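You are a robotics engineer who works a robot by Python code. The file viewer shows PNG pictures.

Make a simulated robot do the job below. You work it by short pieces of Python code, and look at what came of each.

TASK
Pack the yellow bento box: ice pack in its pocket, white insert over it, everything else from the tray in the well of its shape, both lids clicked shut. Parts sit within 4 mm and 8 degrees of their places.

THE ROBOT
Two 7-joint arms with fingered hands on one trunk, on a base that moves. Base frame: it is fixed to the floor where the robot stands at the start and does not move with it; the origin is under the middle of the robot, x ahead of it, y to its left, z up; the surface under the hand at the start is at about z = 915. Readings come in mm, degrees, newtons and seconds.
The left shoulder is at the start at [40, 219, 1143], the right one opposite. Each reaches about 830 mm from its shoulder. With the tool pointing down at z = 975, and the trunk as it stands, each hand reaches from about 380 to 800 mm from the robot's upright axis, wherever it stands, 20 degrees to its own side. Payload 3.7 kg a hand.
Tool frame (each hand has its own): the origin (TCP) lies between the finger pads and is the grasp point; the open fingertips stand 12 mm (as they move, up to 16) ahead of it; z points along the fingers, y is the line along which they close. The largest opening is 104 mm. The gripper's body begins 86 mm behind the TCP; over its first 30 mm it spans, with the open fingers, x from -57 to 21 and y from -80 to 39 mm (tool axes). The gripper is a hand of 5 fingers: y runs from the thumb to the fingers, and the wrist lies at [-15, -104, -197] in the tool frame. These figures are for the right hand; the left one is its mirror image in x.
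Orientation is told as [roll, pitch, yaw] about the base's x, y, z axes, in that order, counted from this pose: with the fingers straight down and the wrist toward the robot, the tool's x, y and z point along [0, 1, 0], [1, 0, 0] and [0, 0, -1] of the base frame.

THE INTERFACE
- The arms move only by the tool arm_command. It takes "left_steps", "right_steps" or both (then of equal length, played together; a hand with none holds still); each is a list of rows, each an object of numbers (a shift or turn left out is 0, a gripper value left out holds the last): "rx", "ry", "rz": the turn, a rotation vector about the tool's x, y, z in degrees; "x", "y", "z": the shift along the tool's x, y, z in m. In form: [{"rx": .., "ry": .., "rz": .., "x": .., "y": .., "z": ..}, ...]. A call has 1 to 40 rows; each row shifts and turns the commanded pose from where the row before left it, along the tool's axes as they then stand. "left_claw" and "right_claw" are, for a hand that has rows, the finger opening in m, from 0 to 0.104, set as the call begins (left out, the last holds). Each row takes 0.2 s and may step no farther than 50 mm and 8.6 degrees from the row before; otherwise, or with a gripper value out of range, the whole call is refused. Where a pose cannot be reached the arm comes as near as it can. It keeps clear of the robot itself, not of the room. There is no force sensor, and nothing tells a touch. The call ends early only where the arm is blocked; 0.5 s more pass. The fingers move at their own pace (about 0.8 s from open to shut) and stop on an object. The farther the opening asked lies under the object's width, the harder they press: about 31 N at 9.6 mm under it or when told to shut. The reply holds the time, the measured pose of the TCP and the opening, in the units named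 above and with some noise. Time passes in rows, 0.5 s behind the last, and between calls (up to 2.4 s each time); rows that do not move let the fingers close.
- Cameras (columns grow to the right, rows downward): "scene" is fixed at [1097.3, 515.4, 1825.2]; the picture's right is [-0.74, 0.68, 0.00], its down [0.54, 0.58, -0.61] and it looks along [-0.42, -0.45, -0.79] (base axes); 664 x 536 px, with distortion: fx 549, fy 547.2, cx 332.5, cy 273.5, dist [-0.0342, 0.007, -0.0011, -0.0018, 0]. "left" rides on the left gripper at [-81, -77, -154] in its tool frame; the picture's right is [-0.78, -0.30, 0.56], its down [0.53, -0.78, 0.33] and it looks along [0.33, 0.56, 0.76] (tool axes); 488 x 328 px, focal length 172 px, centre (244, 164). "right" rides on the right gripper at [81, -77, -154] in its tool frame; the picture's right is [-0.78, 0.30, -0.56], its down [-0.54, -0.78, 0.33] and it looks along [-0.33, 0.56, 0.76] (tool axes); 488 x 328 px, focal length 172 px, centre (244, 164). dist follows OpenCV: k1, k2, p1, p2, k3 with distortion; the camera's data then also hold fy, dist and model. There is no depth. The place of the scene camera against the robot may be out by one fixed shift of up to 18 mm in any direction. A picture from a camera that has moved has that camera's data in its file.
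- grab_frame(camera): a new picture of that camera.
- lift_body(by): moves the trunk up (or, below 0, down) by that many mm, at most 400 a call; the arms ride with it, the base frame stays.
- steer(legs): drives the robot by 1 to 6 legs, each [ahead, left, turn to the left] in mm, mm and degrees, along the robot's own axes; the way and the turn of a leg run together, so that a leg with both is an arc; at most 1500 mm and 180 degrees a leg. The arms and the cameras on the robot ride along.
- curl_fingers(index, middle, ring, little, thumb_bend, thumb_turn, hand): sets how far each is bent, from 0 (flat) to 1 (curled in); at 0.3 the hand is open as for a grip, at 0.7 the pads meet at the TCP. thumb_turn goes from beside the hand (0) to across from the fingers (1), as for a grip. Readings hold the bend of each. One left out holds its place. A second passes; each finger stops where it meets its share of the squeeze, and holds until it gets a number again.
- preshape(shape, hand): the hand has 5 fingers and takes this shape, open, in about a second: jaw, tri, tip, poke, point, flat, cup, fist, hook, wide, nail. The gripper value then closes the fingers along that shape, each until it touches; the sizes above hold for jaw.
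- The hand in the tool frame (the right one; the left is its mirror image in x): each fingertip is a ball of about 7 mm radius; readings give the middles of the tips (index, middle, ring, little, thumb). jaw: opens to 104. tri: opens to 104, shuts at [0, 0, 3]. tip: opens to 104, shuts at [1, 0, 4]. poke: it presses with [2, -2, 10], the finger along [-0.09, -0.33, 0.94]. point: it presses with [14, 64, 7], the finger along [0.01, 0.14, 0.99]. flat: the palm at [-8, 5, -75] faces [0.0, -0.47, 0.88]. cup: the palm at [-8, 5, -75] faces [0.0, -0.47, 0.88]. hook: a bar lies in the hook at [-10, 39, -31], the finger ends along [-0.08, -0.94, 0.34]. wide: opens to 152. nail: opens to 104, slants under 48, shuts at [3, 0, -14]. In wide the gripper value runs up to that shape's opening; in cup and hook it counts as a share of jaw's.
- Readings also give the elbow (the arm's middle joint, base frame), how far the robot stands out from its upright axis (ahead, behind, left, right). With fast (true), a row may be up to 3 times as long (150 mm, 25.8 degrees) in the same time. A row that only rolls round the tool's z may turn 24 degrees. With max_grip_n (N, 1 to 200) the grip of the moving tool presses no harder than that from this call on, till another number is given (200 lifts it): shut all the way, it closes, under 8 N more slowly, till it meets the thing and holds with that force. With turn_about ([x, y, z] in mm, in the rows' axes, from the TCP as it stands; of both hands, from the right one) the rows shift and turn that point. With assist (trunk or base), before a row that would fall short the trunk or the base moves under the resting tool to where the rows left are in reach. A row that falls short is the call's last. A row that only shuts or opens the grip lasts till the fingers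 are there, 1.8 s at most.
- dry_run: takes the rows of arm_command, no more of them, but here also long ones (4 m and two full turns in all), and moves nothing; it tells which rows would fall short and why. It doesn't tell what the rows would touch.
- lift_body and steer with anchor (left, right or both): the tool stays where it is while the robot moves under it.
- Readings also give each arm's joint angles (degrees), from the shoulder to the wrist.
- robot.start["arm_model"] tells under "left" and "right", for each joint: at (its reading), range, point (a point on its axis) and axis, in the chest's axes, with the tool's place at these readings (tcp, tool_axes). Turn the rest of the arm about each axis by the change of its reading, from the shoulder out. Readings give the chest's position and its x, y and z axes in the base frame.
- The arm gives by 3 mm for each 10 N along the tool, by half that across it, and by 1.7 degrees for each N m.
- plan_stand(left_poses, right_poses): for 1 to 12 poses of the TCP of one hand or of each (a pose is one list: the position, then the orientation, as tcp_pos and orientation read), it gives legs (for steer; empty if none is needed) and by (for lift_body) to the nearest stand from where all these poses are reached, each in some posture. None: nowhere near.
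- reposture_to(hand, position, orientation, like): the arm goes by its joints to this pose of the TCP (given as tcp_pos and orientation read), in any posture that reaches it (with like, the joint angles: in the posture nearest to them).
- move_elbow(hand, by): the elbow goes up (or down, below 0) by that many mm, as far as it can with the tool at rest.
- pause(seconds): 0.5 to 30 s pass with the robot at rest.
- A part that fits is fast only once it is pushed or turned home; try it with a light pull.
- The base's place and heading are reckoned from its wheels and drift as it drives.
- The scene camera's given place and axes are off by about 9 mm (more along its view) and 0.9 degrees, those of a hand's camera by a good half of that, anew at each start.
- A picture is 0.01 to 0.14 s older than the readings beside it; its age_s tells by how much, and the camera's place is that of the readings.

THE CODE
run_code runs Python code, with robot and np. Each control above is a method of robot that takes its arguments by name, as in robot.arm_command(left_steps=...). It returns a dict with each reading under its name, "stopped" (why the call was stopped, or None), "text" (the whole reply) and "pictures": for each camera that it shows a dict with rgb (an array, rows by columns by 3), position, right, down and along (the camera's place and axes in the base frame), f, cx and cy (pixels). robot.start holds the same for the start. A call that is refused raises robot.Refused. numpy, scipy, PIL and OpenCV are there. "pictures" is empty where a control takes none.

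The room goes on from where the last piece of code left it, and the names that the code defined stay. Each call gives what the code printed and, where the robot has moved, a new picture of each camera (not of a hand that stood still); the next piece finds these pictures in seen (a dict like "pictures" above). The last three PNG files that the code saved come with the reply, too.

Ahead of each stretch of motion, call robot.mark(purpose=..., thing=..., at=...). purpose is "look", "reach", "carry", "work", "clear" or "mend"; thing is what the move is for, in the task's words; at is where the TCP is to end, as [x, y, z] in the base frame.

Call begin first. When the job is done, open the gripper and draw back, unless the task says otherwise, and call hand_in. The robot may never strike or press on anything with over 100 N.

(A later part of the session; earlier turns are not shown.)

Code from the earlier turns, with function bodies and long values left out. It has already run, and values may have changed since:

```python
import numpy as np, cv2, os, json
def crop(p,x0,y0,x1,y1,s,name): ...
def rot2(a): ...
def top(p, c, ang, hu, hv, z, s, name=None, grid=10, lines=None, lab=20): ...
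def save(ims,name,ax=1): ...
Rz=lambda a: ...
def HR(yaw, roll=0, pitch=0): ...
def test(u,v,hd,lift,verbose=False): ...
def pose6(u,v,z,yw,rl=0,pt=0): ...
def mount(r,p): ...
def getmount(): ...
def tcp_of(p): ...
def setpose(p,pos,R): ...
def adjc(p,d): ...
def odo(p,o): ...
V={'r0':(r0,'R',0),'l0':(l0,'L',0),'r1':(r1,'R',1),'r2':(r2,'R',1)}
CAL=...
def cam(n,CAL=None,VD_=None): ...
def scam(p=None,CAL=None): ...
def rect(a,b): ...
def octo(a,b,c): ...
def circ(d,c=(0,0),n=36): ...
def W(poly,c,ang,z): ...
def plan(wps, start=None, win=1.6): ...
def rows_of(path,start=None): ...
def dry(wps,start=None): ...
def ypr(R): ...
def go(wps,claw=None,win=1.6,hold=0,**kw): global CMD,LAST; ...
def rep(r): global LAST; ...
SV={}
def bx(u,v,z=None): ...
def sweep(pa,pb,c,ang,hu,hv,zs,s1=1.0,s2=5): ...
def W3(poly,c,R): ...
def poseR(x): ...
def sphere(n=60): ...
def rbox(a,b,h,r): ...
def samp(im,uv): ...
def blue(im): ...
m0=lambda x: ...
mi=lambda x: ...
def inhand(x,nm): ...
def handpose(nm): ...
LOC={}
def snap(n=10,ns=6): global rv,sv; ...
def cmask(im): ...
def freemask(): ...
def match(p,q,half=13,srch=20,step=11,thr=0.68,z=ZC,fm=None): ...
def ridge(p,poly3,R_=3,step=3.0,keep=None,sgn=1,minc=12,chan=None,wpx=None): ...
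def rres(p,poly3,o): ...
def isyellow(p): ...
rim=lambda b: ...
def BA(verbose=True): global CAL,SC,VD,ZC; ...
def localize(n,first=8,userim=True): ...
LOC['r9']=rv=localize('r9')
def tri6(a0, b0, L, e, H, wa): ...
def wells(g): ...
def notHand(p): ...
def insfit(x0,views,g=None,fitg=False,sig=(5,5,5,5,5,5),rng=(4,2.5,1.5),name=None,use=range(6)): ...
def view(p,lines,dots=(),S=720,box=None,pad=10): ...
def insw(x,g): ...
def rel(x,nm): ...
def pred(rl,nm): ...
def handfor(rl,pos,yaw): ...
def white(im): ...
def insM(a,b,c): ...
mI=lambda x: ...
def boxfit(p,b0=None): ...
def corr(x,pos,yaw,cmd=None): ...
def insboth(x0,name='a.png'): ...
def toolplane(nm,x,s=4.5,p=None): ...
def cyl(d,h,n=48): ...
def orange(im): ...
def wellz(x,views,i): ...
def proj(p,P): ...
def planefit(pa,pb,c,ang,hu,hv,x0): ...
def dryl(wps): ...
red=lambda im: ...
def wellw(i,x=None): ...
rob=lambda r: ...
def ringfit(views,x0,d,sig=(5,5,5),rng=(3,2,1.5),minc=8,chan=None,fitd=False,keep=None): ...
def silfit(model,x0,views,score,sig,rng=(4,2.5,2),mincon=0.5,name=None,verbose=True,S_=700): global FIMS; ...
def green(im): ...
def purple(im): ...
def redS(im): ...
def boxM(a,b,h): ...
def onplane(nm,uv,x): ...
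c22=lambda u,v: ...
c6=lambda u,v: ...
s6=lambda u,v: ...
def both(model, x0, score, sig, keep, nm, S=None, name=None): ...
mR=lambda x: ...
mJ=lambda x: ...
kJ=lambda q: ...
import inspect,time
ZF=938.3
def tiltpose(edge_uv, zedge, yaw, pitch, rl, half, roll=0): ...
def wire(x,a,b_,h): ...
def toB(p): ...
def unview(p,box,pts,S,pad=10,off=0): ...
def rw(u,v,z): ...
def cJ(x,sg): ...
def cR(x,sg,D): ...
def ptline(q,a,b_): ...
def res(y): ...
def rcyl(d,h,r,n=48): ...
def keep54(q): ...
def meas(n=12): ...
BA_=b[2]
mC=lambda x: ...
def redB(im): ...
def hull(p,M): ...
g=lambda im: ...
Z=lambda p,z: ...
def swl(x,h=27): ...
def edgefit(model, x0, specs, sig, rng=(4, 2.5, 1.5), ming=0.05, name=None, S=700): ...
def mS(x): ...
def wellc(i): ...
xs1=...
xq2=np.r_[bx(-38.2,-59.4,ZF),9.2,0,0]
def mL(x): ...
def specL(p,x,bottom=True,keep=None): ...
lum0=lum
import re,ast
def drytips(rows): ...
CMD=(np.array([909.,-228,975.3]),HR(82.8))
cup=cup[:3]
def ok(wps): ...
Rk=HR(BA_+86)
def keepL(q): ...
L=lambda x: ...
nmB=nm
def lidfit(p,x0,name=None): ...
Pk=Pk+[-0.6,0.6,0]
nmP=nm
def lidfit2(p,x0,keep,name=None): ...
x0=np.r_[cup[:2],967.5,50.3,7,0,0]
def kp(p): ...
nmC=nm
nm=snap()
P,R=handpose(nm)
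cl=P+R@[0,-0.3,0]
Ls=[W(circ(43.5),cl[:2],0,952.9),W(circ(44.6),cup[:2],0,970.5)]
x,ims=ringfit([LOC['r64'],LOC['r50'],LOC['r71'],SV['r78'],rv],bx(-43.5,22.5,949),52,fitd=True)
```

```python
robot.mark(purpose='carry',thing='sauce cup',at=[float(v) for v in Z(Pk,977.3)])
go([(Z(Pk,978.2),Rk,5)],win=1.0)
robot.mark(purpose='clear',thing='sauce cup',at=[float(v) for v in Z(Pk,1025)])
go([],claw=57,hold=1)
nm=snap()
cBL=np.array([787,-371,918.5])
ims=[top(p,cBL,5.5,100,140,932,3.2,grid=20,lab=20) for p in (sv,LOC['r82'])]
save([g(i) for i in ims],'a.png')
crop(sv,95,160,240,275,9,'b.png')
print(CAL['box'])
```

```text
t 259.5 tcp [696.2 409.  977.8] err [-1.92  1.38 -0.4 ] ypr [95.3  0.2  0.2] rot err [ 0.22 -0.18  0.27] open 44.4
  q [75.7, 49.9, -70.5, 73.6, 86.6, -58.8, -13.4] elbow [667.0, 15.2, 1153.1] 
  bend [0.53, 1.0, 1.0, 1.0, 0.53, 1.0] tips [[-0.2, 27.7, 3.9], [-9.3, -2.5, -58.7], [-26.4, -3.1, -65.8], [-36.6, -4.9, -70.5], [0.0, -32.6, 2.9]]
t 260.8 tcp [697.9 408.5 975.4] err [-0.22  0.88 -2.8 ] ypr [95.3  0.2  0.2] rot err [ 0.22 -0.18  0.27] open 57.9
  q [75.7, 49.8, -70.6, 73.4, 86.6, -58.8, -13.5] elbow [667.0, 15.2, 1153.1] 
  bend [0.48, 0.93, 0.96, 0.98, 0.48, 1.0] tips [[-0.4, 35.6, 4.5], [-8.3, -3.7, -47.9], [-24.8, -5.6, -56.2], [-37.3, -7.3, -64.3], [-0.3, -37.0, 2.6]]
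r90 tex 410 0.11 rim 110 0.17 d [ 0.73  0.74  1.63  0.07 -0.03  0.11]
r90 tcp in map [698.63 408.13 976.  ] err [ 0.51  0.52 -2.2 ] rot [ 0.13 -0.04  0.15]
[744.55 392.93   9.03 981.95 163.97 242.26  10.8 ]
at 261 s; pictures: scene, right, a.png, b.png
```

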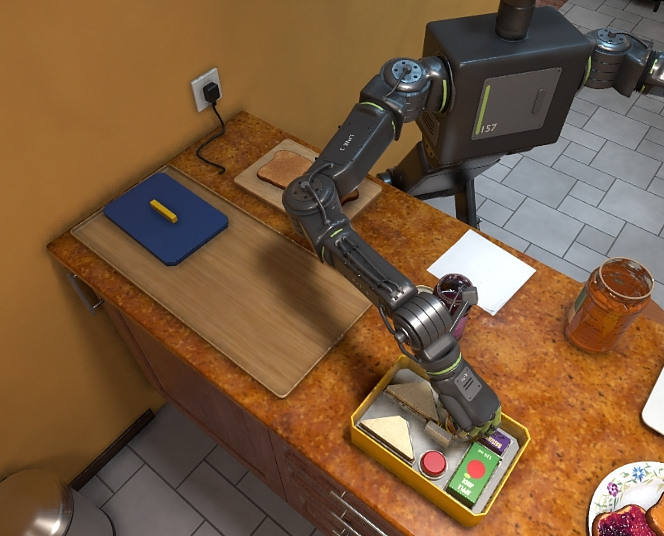

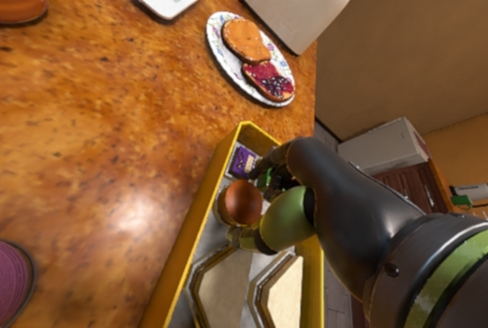

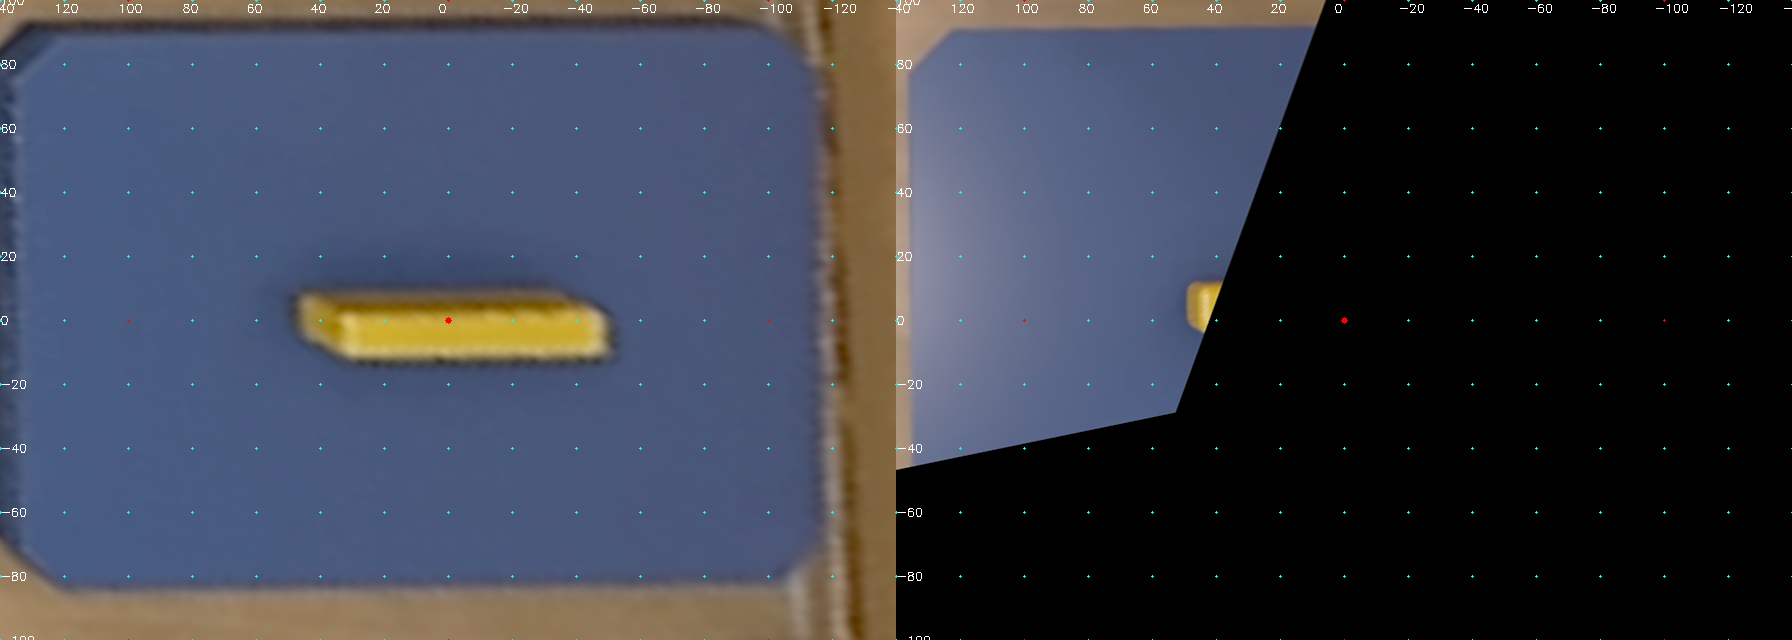

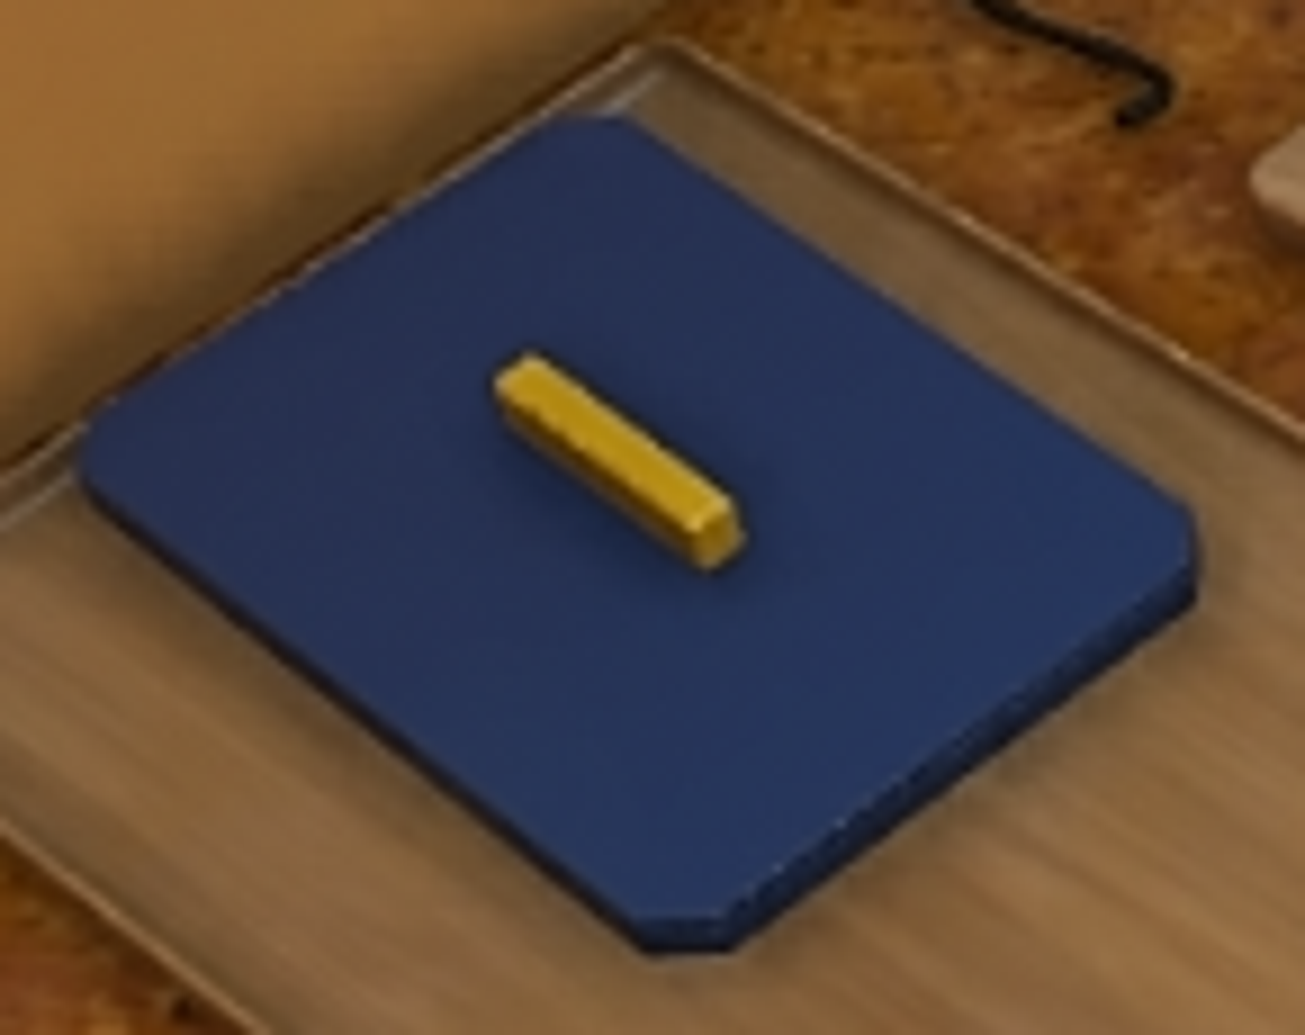

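```python
def mB(x):
    # x: pos(bottom centre), yaw, rx, ry, [a,b,c,h, hw,hl,hh]
    a,b_,c,h,hw,hl,hh=x[6:13] if len(x)>6 else DB
    O=octo(a,b_,c); Rm=poseR(x); f=lambda A,z:np.c_[A,np.full(len(A),z)]@Rm.T+x[:3]; d={}
    nms=['F','F-','R','N-','N','N+','L','F+']
    for pre,z in (('t',h),('b',0)):
        A=f(O,z)
        for i,n_ in enumerate(nms): d[pre+n_]=A[i:i+2]
    H=np.array([[hw/2,hl/2],[hw/2,-hl/2],[-hw/2,-hl/2],[-hw/2,hl/2],[hw/2,hl/2]])
    for pre,z in (('h',h+hh),('g',h)):
        A=f(H,z)
        for i,n_ in enumerate('FRNL'): d[pre+n_]=A[i:i+2]
    return d
DB=(173.5,251,13,12,14,80,16)
xBL=np.r_[cBL[:2]+rot2(5.5)@[3.5,9],918.5,5.8,0,0]
def lum(p): im=p['rgb'].astype(np.float32); return ((im[...,2]-im[...,0])/(im.sum(2)+30)*2).astype(np.float32)
spS=[(k,.08,.92,2) for k in ['bF','bF+','bL','tN','tN-','tR','hN','hR','gF','gL']]
xf=edgefit(mB,np.r_[xBL,DB],[(sv,spS)],[5,5,.01,5,.01,.01,3,3,3,3,3,3,3],rng=(3,2,1.5),name='a.png',S=1000)
lum=lum0
xf2=edgefit(mB,xf,[(sv,[(k,.08,.92,2) for k in ['tF','tL','tF+','bF','bF+','bL','tN','tN-','tR','hN','hR','hF','hL','gF','gL']])],[5,5,.01,5,.01,.01,3,3,3,3,3,3,3],rng=(1.5,1.2),name='b.png',S=1000)
```

```text
fit [ 788.37 -363.    918.5     6.02   -0.      0.    170.44  250.77   12.8
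   14.06   12.66   77.94   18.5 ] [209] 0.15
fit [ 789.39 -363.81  918.5     6.04   -0.     -0.    174.31  256.64   13.77
   13.15   12.99   76.26   17.13] [298] 0.26
at 261 s; pictures: a.png, b.png
```

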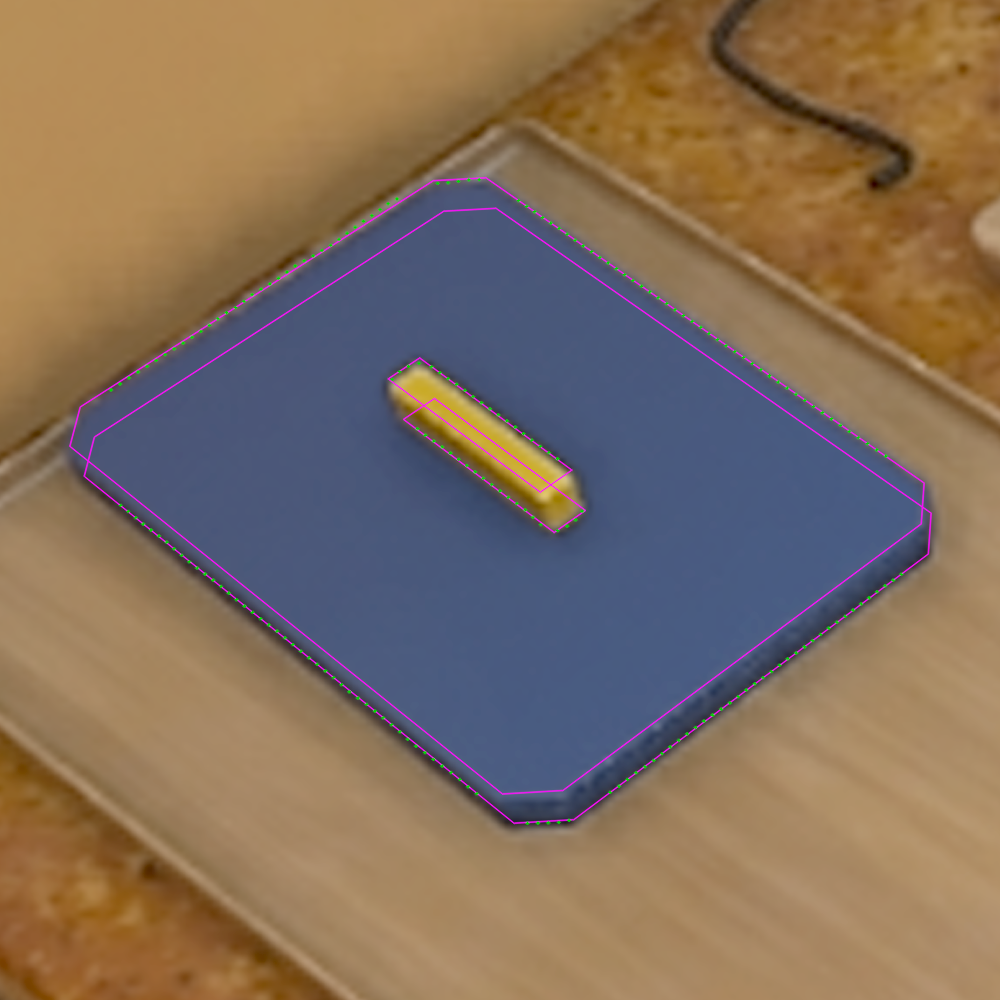

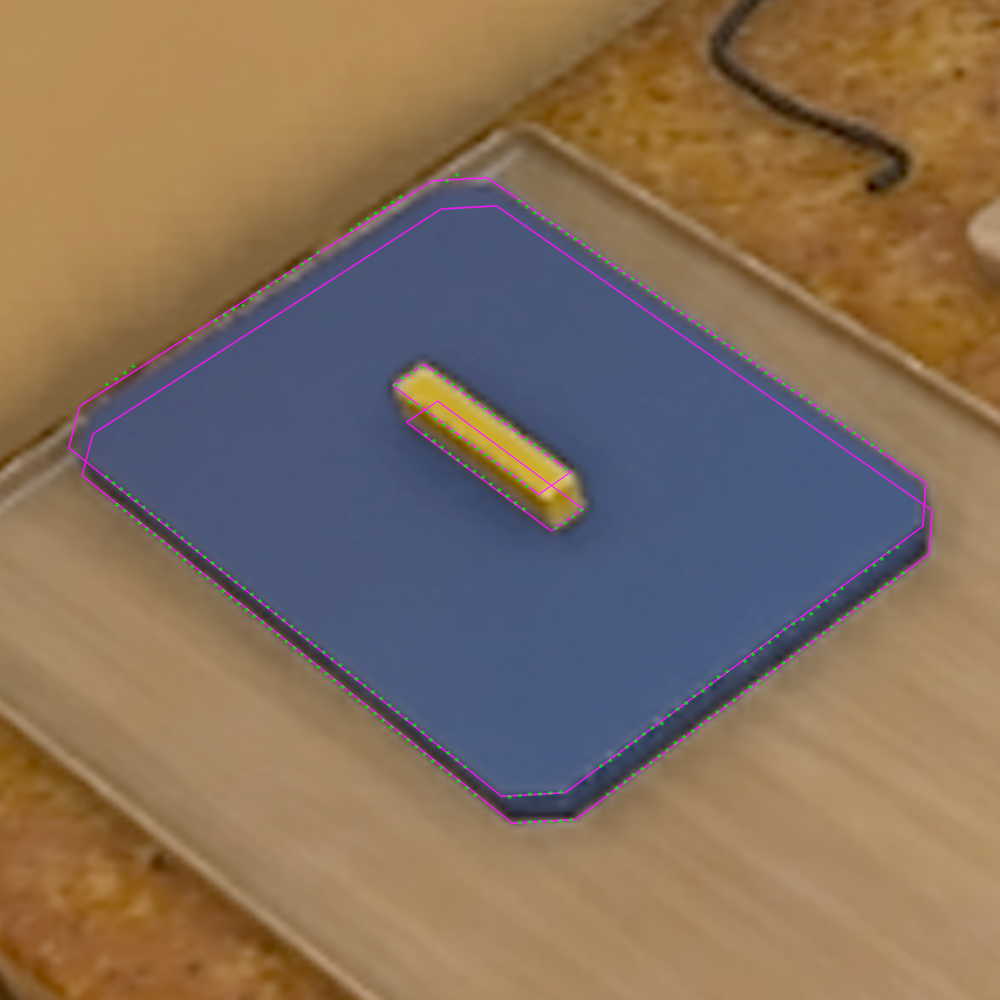

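```python
DB=(173,252,13.2,13,13,78,17)
xBL=np.array([791.3,-362.2,918.5,6.0,0,0]); cBL=xBL[:3]; RBL=HR(6.0); RBX=HR(BA_)
P0=CMD[0].copy()
wps=[(P0+[0,0,45],Rk,14),([750,260,1035],HR(70),38),([815,-30,1025],HR(30),45),([800,-300,1010],HR(8),45),(Z(cBL+[-1.5,0,0],985),RBL,20)]
ok(wps+[(Z(cBL,944),RBL,20)])
back=[(Z(cBL,944),RBL),(Z(cBL+[0,10,0],990),RBL),([810,-150,1030],HR(7)),([790,150,1040],HR(8)),(bx(0,0,1035),RBX),(bx(0,0,985),RBX)]
dryl([(w[0],w[1]) for w in wps]+back)
```

```text
28 rows; every row is in reach
every row is in reach
at 261 s; pictures: scene
```

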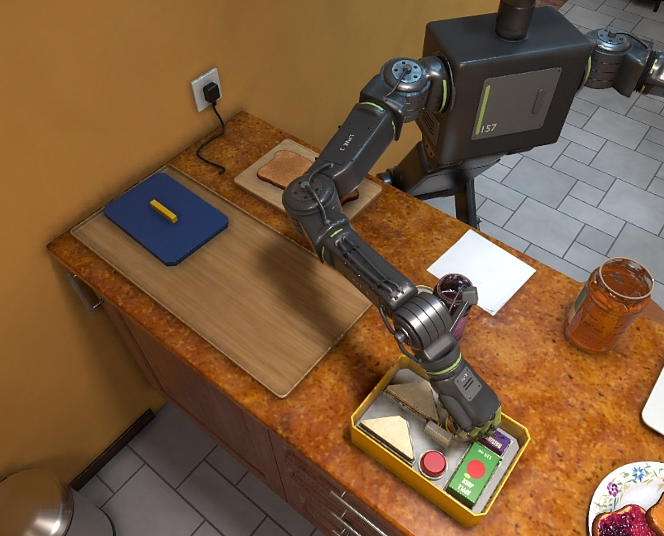

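```python
robot.mark(purpose='reach',thing='blue lid',at=[float(v) for v in Z(cBL,944.5)])
go(wps)
r=robot.preshape(shape='tri',hand='right'); rep(r)
nm=snap(12,12); SFIN=sv
save([g(view(p,list(mB(xBL).values()),S=800,box=np.concatenate([mB(xBL)[k] for k in ('hF','hN','gF','gN')]),pad=25)) for p in (rv,sv)],'a.png')
crop(sv,340,340,540,536,5,'c.png'); b=boxfit(sv)
```

```text
t 267.3 tcp [ 789.6 -362.9  982.7] err [-0.2 -0.7 -2.3] ypr [ 6.  -0.1  0. ] rot err [ 0.1   0.01 -0.  ] open 57.9
  q [60.0, 146.3, -105.1, 91.3, 132.8, -24.0, -21.5] elbow [426.7, -350.8, 1320.6] 
  bend [0.48, 0.93, 0.95, 0.96, 0.48, 1.0] tips [[-0.4, 35.6, 4.5], [-8.2, -3.7, -47.7], [-24.6, -6.8, -55.1], [-35.8, -7.7, -61.2], [-0.3, -37.0, 2.6]]
t 268.2 tcp [ 789.6 -362.9  982.7] err [-0.2 -0.7 -2.3] ypr [ 6.  -0.1  0. ] rot err [ 0.1   0.01 -0.  ] open 101.6
  q [60.0, 146.3, -105.1, 91.3, 132.8, -24.0, -21.5] elbow [426.7, -350.8, 1320.6] 
  bend [0.31, 0.33, 0.95, 0.96, 0.3, 0.98] tips [[7.7, 56.6, 2.9], [-8.3, 55.2, 3.9], [-24.6, -6.8, -55.1], [-35.8, -7.7, -61.2], [-0.3, -58.5, 1.3]]
r91 tex 0  rim 0  d [0. 0. 0. 0. 0. 0.]
r91 tcp in map [ 789.9  -363.2   983.44] err [ 0.1  -1.   -1.56] rot [ 0.22  0.08 -0.02]
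box [744.52 392.99   8.99] moved [-0.03  0.05 -0.05] 240
at 268 s; pictures: scene, right, a.png, c.png
```

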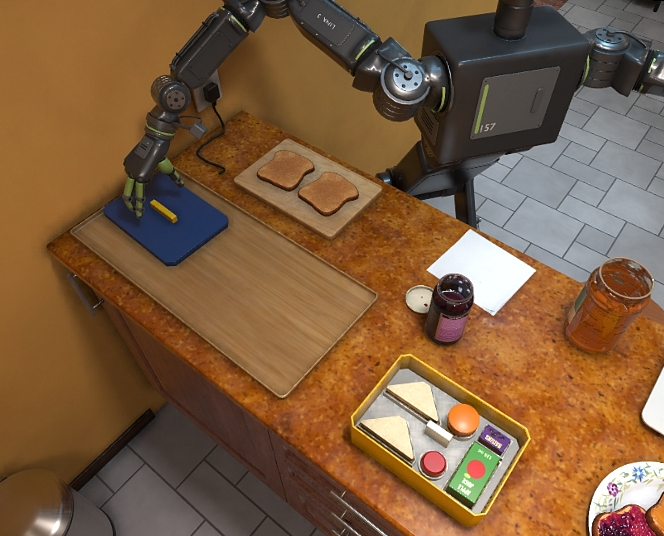

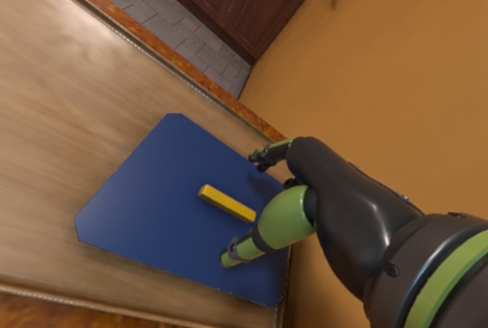

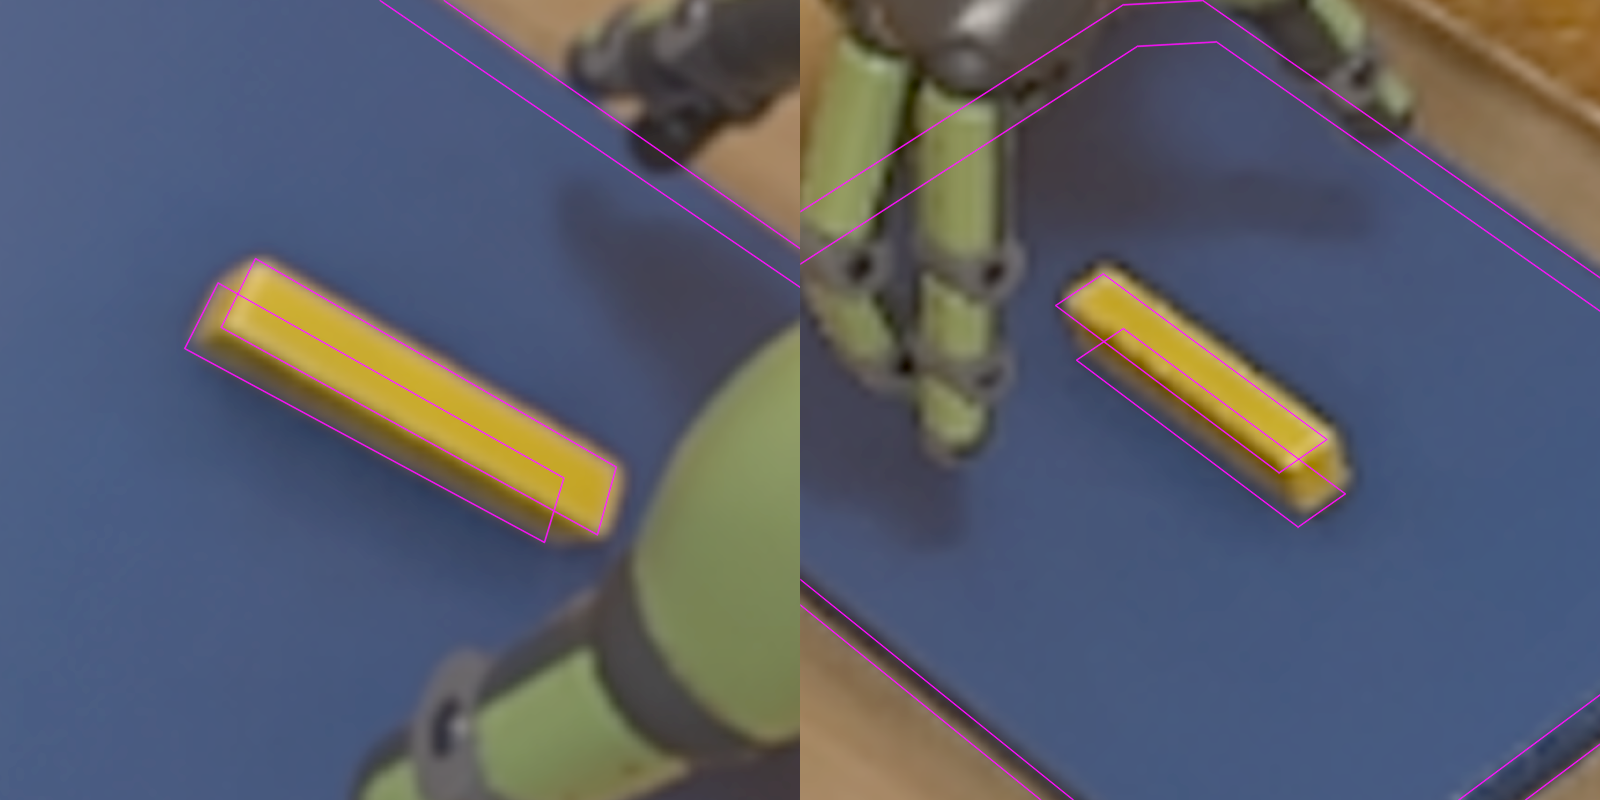

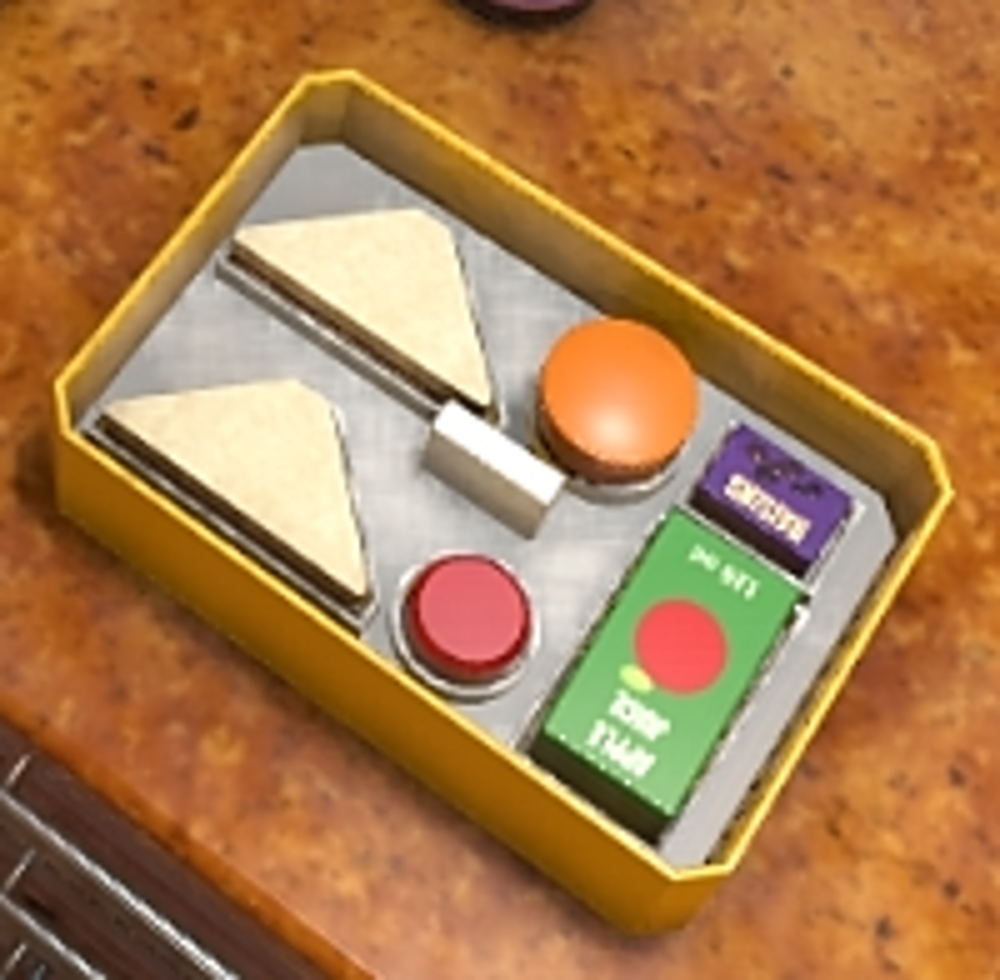

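```python
def mTop(a,b_):
    def m(x):
        A=np.array([[a/2,b_/2,0],[a/2,-b_/2,0],[-a/2,-b_/2,0],[-a/2,b_/2,0],[a/2,b_/2,0]])@poseR(x).T+x[:3]
        return {str(i):A[i:i+2] for i in range(4)}
    return m
V2=[LOC['r75'],LOC['r77'],SFIN]
sp4=[(str(i),.1,.9,2) for i in range(4)]
print('juice'); xj=edgefit(mTop(83,45),np.r_[bx(22.5,80,972.8),BA_,0,0],[(p,sp4) for p in V2],[5,5,5,5,5,5],rng=(2,1.5),name='a.png',S=500); print(toB(xj[:3]))
print('raisins'); xr=edgefit(mTop(26.5,40.8),np.r_[bx(-48.3,78,958.3),BA_,0,0],[(p,sp4) for p in V2],[5,5,5,5,5,5],rng=(2,1.5),name='b.png',S=500); print(toB(xr[:3]))
sp6=[('tL',.05,.95,2),('t+',.05,.95,2),('t-',.05,.95,2),('tA',.2,.8,2)]
print('S1'); x=edgefit(mS,xs1,[(LOC['r75'],[('tL',.5,.95,2),('t+',.05,.95,2)]),(LOC['r89'],sp6[1:2]),(SFIN,sp6)],[5,5,5,5,5,5],rng=(2,1.5),ming=.03); print(toB(x[:3]),wellc(0))
print('S2'); x=edgefit(mS,xq2,[(LOC['r77'],[('tL',.55,.95,2),('t+',.05,.95,2)]),(LOC['r89'],[('tL',.05,.95,2),('t+',.3,.95,2)]),(SFIN,sp6)],[5,5,5,5,5,5],rng=(2,1.5),ming=.03); print(toB(x[:3]),wellc(1))
def redC(im): r=im[...,0]+4; return np.clip((0.72-im[...,1]/r)/0.3,0,1)
print('cheese'); x=silfit(lambda x:rcyl(x[3],x[4],4)+x[:3],np.r_[bx(43,20,ZF),36.5,19.5],[(LOC['r71'],None,1),(LOC['r77'],None,1),(SFIN,None,1)],redC,[5,5,.01,2,5],name='c.png',S_=500); print(toB(x[:3]))
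print('cup lid'); x=edgefit(mL,np.r_[bx(-43,22,967.5),50.3,7,0,0],[specL(SFIN,np.r_[bx(-43,22,967.5),50.3,7,0,0],bottom=False),specL(LOC['r90'],np.r_[bx(-43,22,967.5),50.3,7,0,0],bottom=False,keep=lambda q:q[1]<216)],[5,5,5,2,.01,5,5],rng=(2,1.5)); print(toB(x[:3]))
```

```text
juice
fit [753.25 473.48 976.8   10.72   0.95  -0.13] [126, 109, 49] 0.32
[21.24 78.18]
raisins
fit [684.54 461.01 961.96   9.16  -1.37  -0.86] [75, 94, 41] 0.51
[-48.58  76.65]
S1
fit [794.57 340.19 936.22   9.52  -1.96  -3.78] [47, 2, 88] 0.3
[ 41.12 -59.95] (array([ 38.14, -59.01]), np.float64(9.377043167379142))
S2
fit [717.34 325.85 935.74   9.64  -1.51  -1.7 ] [0, 31, 83] 0.21
[-37.4  -61.98] (array([-38.3 , -59.26]), np.float64(9.377043167379144))
cheese
fit [784.99 420.32 938.3   34.35  22.92] n [109, 101, 75] med 0.93
[44.24 20.7 ]
cup lid
fit [699.31 407.62 965.68  50.56   7.    -1.02   0.37] [68, 61] 0.31
[-42.37  21.61]
at 268 s; pictures: a.png, b.png, c.png
```

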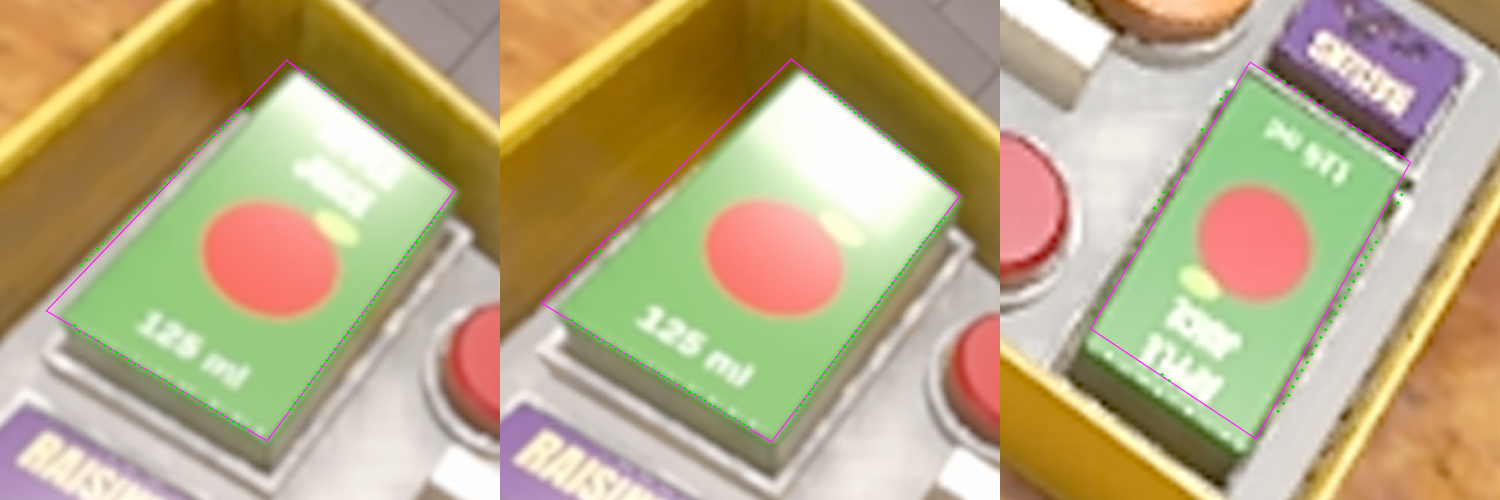

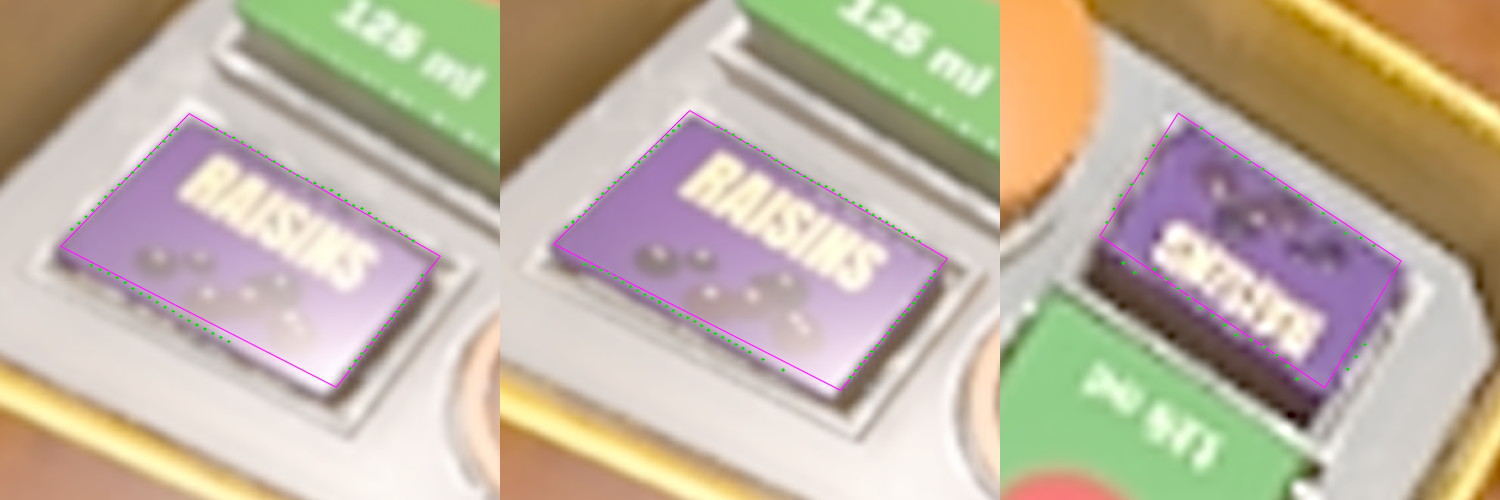

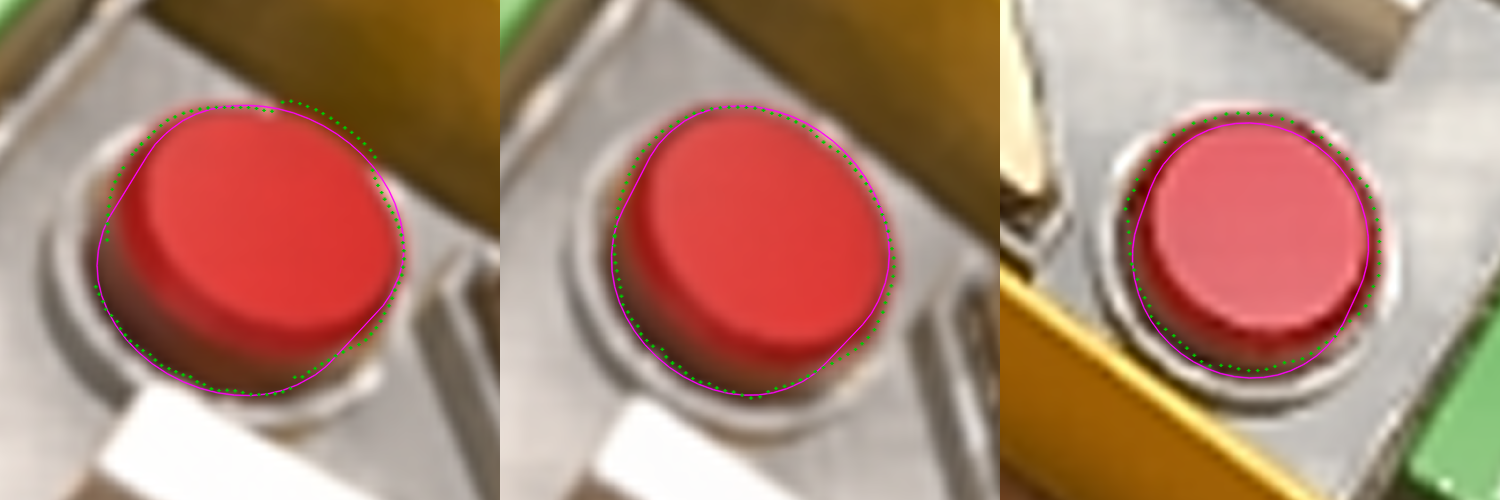

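```python
CAL['box']=b; BOX=b[:2].copy(); BA_=b[2]; RBX=HR(BA_)
def lumB(p): im=p['rgb'].astype(np.float32); return ((im[...,2]-im[...,0])/(im.sum(2)+30)*2).astype(np.float32)
lum=lumB
spH=[('tF',.03,.45,2),('tF+',.15,.85,2),('tL',.05,.95,2),('tN+',.15,.85,2),('tN',.05,.95,2),('hF',.1,.9,2),('gN',.1,.9,2)]
xh=edgefit(mB,np.r_[xBL,DB],[(rv,spH)],[5,5,.01,5,.01,.01,3,.01,3,.01,2,.01,.01],rng=(3,2,1.5),name='a.png',S=1000)
lum=lum0
P,R=handpose(nm); e=P-CMD[0]
Pg=np.r_[xh[:2],944.8]-e+[0,0,0.3]; RBL=HR(xh[3]); print(Pg)
carry=[(Pg+[0,4,25],RBL,10),(Pg+[8,70,75],RBL,22),([800,100,1040],HR(8),36),(bx(0,-30,1042),RBX,30),(bx(0,0,1030),RBX,14)]
ok([(Pg,RBL,14)]+carry+[(bx(0,0,985),RBX,45)])
```

```text
fit [ 790.69 -362.66  918.5     5.99    0.      0.    173.98  252.     13.82
   13.     10.26   78.     17.  ] [294] 0.19
[ 790.59 -361.66  946.66]
34 rows; right hand would fall short: row 14 (row 14: joint 2 at its end (1 is at the shoulder); short by 25.0 mm and 0.0 degrees; another posture of the arm reaches the last pose; with assist the robot looks for a place from which the rows are in reach)
at 268 s; pictures: scene, a.png
```

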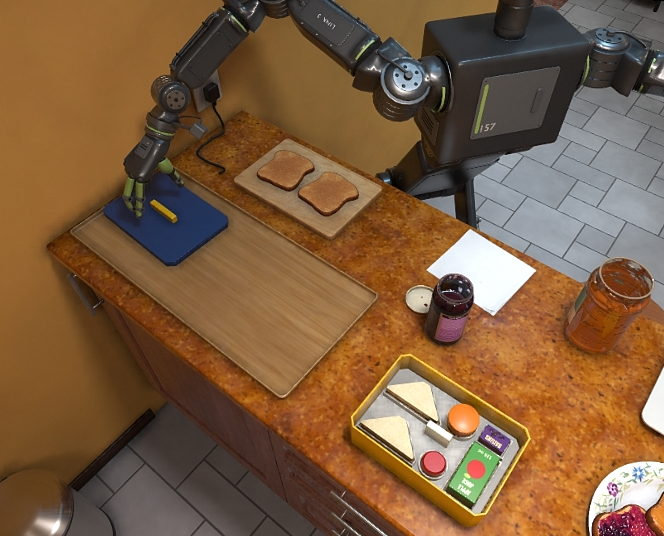

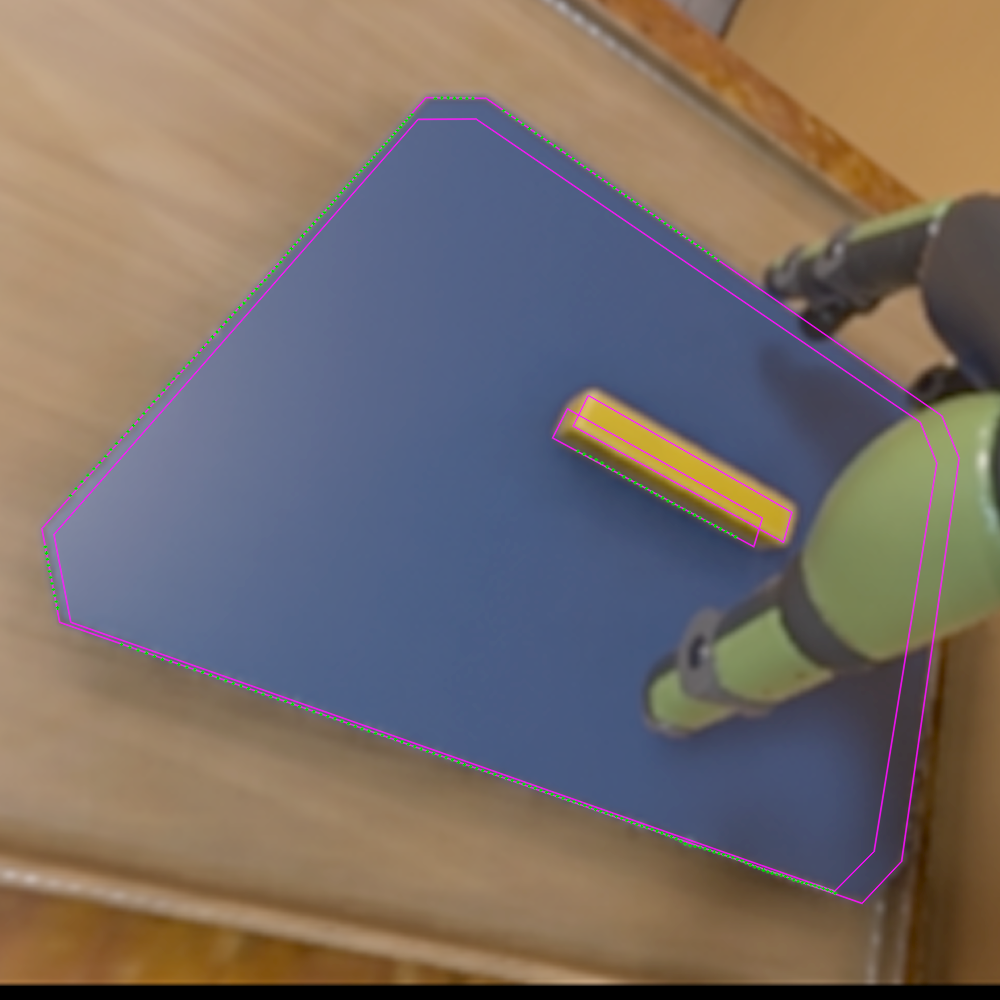

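```python
def variants():
    for xm,ym,zm,yaw in [(860,-200,1020,6),(880,-150,1020,6),(850,-200,1000,6),(830,-200,1020,20),(860,-200,1020,20),(850,-200,1020,-5),(800,-200,990,6)]:
        c=[(Pg+[0,4,25],RBL,10),(Pg+[15,45,50],RBL,20),([xm,ym,zm],HR(yaw),32),([xm-20,100,1035],HR((yaw+9)/2),36),(bx(0,-30,1042),RBX,30),(bx(0,0,1030),RBX,14)]
        print(xm,ym,zm,yaw,end=' '); ok([(Pg,RBL,14)]+c+[(bx(0,0,985),RBX,45)])
variants()
```

```text
860 -200 1020 6 35 rows; right hand would fall short: row 17 (row 17: joint 2 at its end (1 is at the shoulder); short by 11.0 mm and 0.0 degrees; another posture of the arm reaches the last pose; with assist the robot looks for a place from which the rows are in reach)
880 -150 1020 6 35 rows; right hand would fall short: row 35 (row 35: joint 1, 2 at its end (1 is at the shoulder); short by 13.0 mm and 0.0 degrees; another posture of the arm reaches the last pose; with assist the robot looks for a place from which the rows are in reach)
850 -200 1000 6 35 rows; right hand would fall short: row 17, 18, 19, 20, 21, 22, 23, 24, 25, 26, 27, 28, 29, 30, 31, 32 (row 17: joint 2, 5 at its end (1 is at the shoulder); short by 10.0 mm and 0.0 degrees; another posture of the arm reaches the last pose; with assist the robot looks for a place from which the rows are in reach)
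830 -200 1020 20 34 rows; right hand would fall short: row 17, 18, 19, 20, 21, 22, 23, 24, 25, 26, 27, 28, 29, 30, 31 (row 17: joint 2 at its end (1 is at the shoulder); short by 10.0 mm and 0.0 degrees; another posture of the arm reaches the last pose; with assist the robot looks for a place from which the rows are in reach)
860 -200 1020 20 35 rows; right hand would fall short: row 35 (row 35: joint 1, 2 at its end (1 is at the shoulder); short by 13.0 mm and 0.0 degrees; another posture of the arm reaches the last pose; with assist the robot looks for a place from which the rows are in reach)
850 -200 1020 -5 35 rows; right hand would fall short: row 16, 17, 18, 19, 20, 21, 22, 23, 24, 25, 26, 27, 28, 29, 30, 31, 32 (row 16: joint 2, 5 at its end (1 is at the shoulder); short by 29.0 mm and 1.0 degrees; another posture of the arm reaches the last pose; with assist the robot looks for a place from which the rows are in reach)
800 -200 990 6 34 rows; right hand would fall short: row 16, 17, 18, 19, 20, 21, 22, 23, 24, 25, 26, 27, 28, 29, 30, 31 (row 16: joint 2, 5 at its end (1 is at the shoulder); short by 30.0 mm and 0.0 degrees; another posture of the arm reaches the last pose; with assist the robot looks for a place from which the rows are in reach)
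at 268 s; pictures: scene
```

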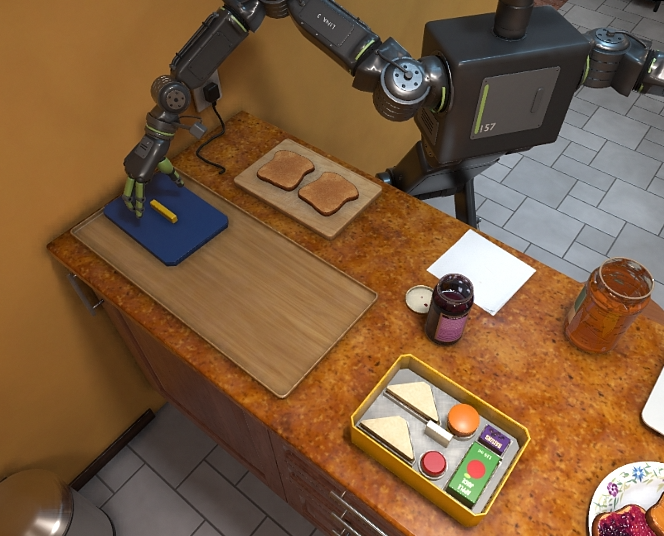

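```python
def okq(wps):
    rows=rows_of(plan(wps))
    if len(rows)>40: return 'long %d'%len(rows)
    t=robot.dry_run(right_steps=rows)['text'].split('\n')[0]
    if t.startswith('every'): return 'OK %d'%len(rows)
    m=re.search(r'\(row (\d+): (.*?); short by ([\d.]+)',t); return 'row %s/%d %s %s'%(m.group(1),len(rows),m.group(2)[:14],m.group(3))
t0=time.time()
for (xm,ym,zm,yaw,x2,y2_,yaw2) in [(860,-200,1020,35,850,50,30),(840,-200,1020,35,830,50,45),(880,-200,1000,25,880,50,25),(880,-200,1000,6,900,0,8),(900,-220,1000,6,920,0,8),(880,-250,990,20,900,0,20),(815,-250,1010,15,815,-30,35),(860,-250,1000,30,860,-30,50),(880,-200,1060,15,880,50,15)]:
    c=[(Pg+[0,4,25],RBL,12),(Pg+[15,45,50],RBL,24),([xm,ym,zm],HR(yaw),36),([x2,y2_,1030],HR(yaw2),40),(bx(10,-40,1042),RBX,40),(bx(0,0,1030),RBX,25)]
    print(xm,ym,zm,yaw,x2,y2_,yaw2,okq([(Pg,RBL,20)]+c+[(bx(0,0,983),RBX,45)]))
print(time.time()-t0)
```

```text
860 -200 1020 35 850 50 30 row 29/29 joint 1, 2 at  15.0
840 -200 1020 35 830 50 45 row 29/29 joint 1, 2 at  15.0
880 -200 1000 25 880 50 25 row 29/29 joint 1, 2 at  15.0
880 -200 1000 6 900 0 8 row 29/29 joint 1, 2 at  15.0
900 -220 1000 6 920 0 8 row 30/30 joint 1, 2 at  13.0
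880 -250 990 20 900 0 20 row 30/30 joint 1, 2 at  14.0
815 -250 1010 15 815 -30 35 row 17/28 joint 2 at its 30.0
860 -250 1000 30 860 -30 50 row 29/29 joint 1, 2 at  15.0
880 -200 1060 15 880 50 15 row 30/30 joint 1, 2 at  13.0
5.393778562545776
at 268 s; pictures: scene
```

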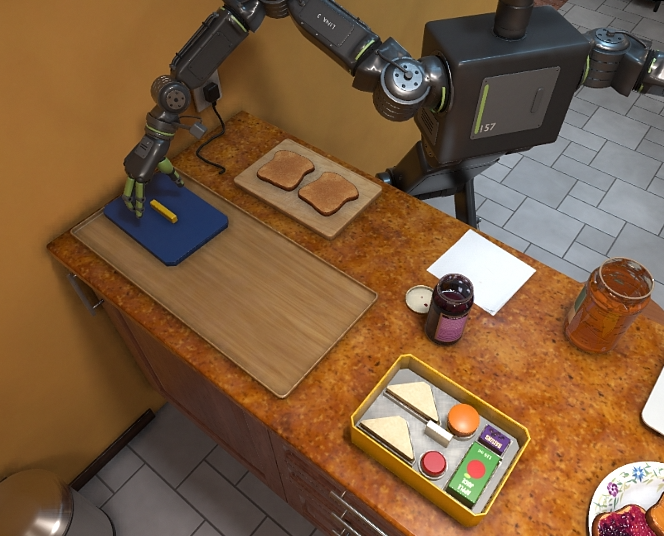

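```python
dz=np.array([0,0,32.])
for (xm,ym,zm,yaw,x2,y2_,yaw2) in [(880,-200,1000,8,870,50,9),(865,-220,990,8,860,50,9),(850,-220,990,8,850,50,9),(870,-230,985,12,850,50,12),(890,-220,985,8,870,50,9),(880,-220,985,20,860,50,15)]:
    c=[(Pg+[0,4,22],RBL,10),(Pg+[18,45,38],RBL,20),([xm,ym,zm],HR(yaw),30),([x2,y2_,1025],HR(yaw2),36),(bx(12,-40,1040),RBX,32),(bx(0,0,1030),RBX,14)]
    c=[(Pg,RBL,20)]+c+[(bx(0,0,975),RBX,45)]
    print(xm,ym,zm,yaw,x2,y2_,yaw2,okq([(np.array(w[0])+dz,)+tuple(w[1:]) for w in c]))
```

```text
880 -200 1000 8 870 50 9 OK 33
865 -220 990 8 860 50 9 OK 33
850 -220 990 8 850 50 9 OK 32
870 -230 985 12 850 50 12 OK 33
890 -220 985 8 870 50 9 OK 33
880 -220 985 20 860 50 15 OK 33
at 268 s; pictures: scene
```

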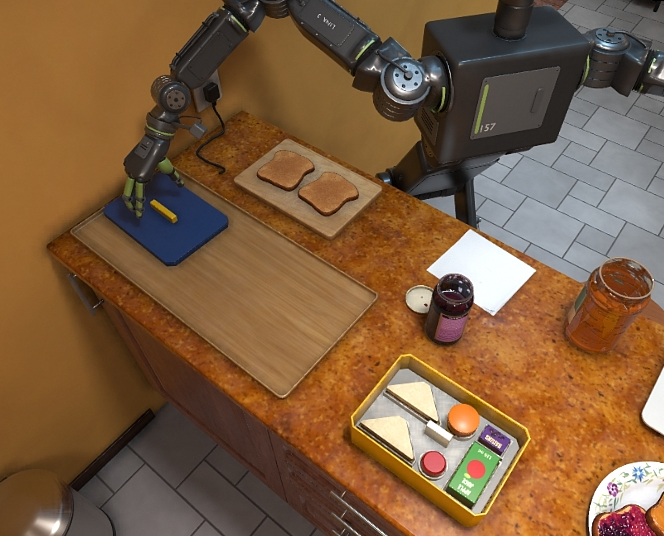

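```python
r=robot.lift_body(by=-32); CMD=(CMD[0]+[0,0,-32],CMD[1]); rep(r); print(r['chest position'],r['stopped'])
nm=snap(8,3)
lum=lumB
xh=edgefit(mB,np.r_[xh[:6]],[(rv,spH[:5])],[5,5,.01,5,.01,.01],rng=(3,2,1.5))
lum=lum0
P,R=handpose(nm); print(R.T@(xh[:3]-P))
```

```text
t 269.2 tcp [ 788.3 -363.1  952.6] err [-1.5 -0.9 -0.4] ypr [ 6.  -0.1  0. ] rot err [ 0.1   0.01 -0.  ] open 102.9
  q [59.8, 146.3, -105.3, 91.6, 133.2, -23.5, -21.7] elbow [433.5, -350.9, 1289.6] 
  bend [0.31, 0.3, 0.95, 0.96, 0.33, 0.97] tips [[8.8, 56.9, 2.0], [-9.6, 59.9, 4.1], [-24.6, -6.8, -55.1], [-35.8, -7.7, -61.2], [-0.3, -58.5, 1.3]]
[151.6, 0.7, 1167.8] None
r92 tex 0  rim 0  d [0. 0. 0. 0. 0. 0.]
r92 tcp in map [ 788.8  -361.86  951.3 ] err [-1.    0.34 -1.7 ] rot [ 0.21  0.12 -0.16]
fit [ 790.24 -361.96  918.5     5.85   -0.      0.  ] [299] 0.23
[-0.37  1.47 32.8 ]
at 269 s; pictures: scene, right, left
```

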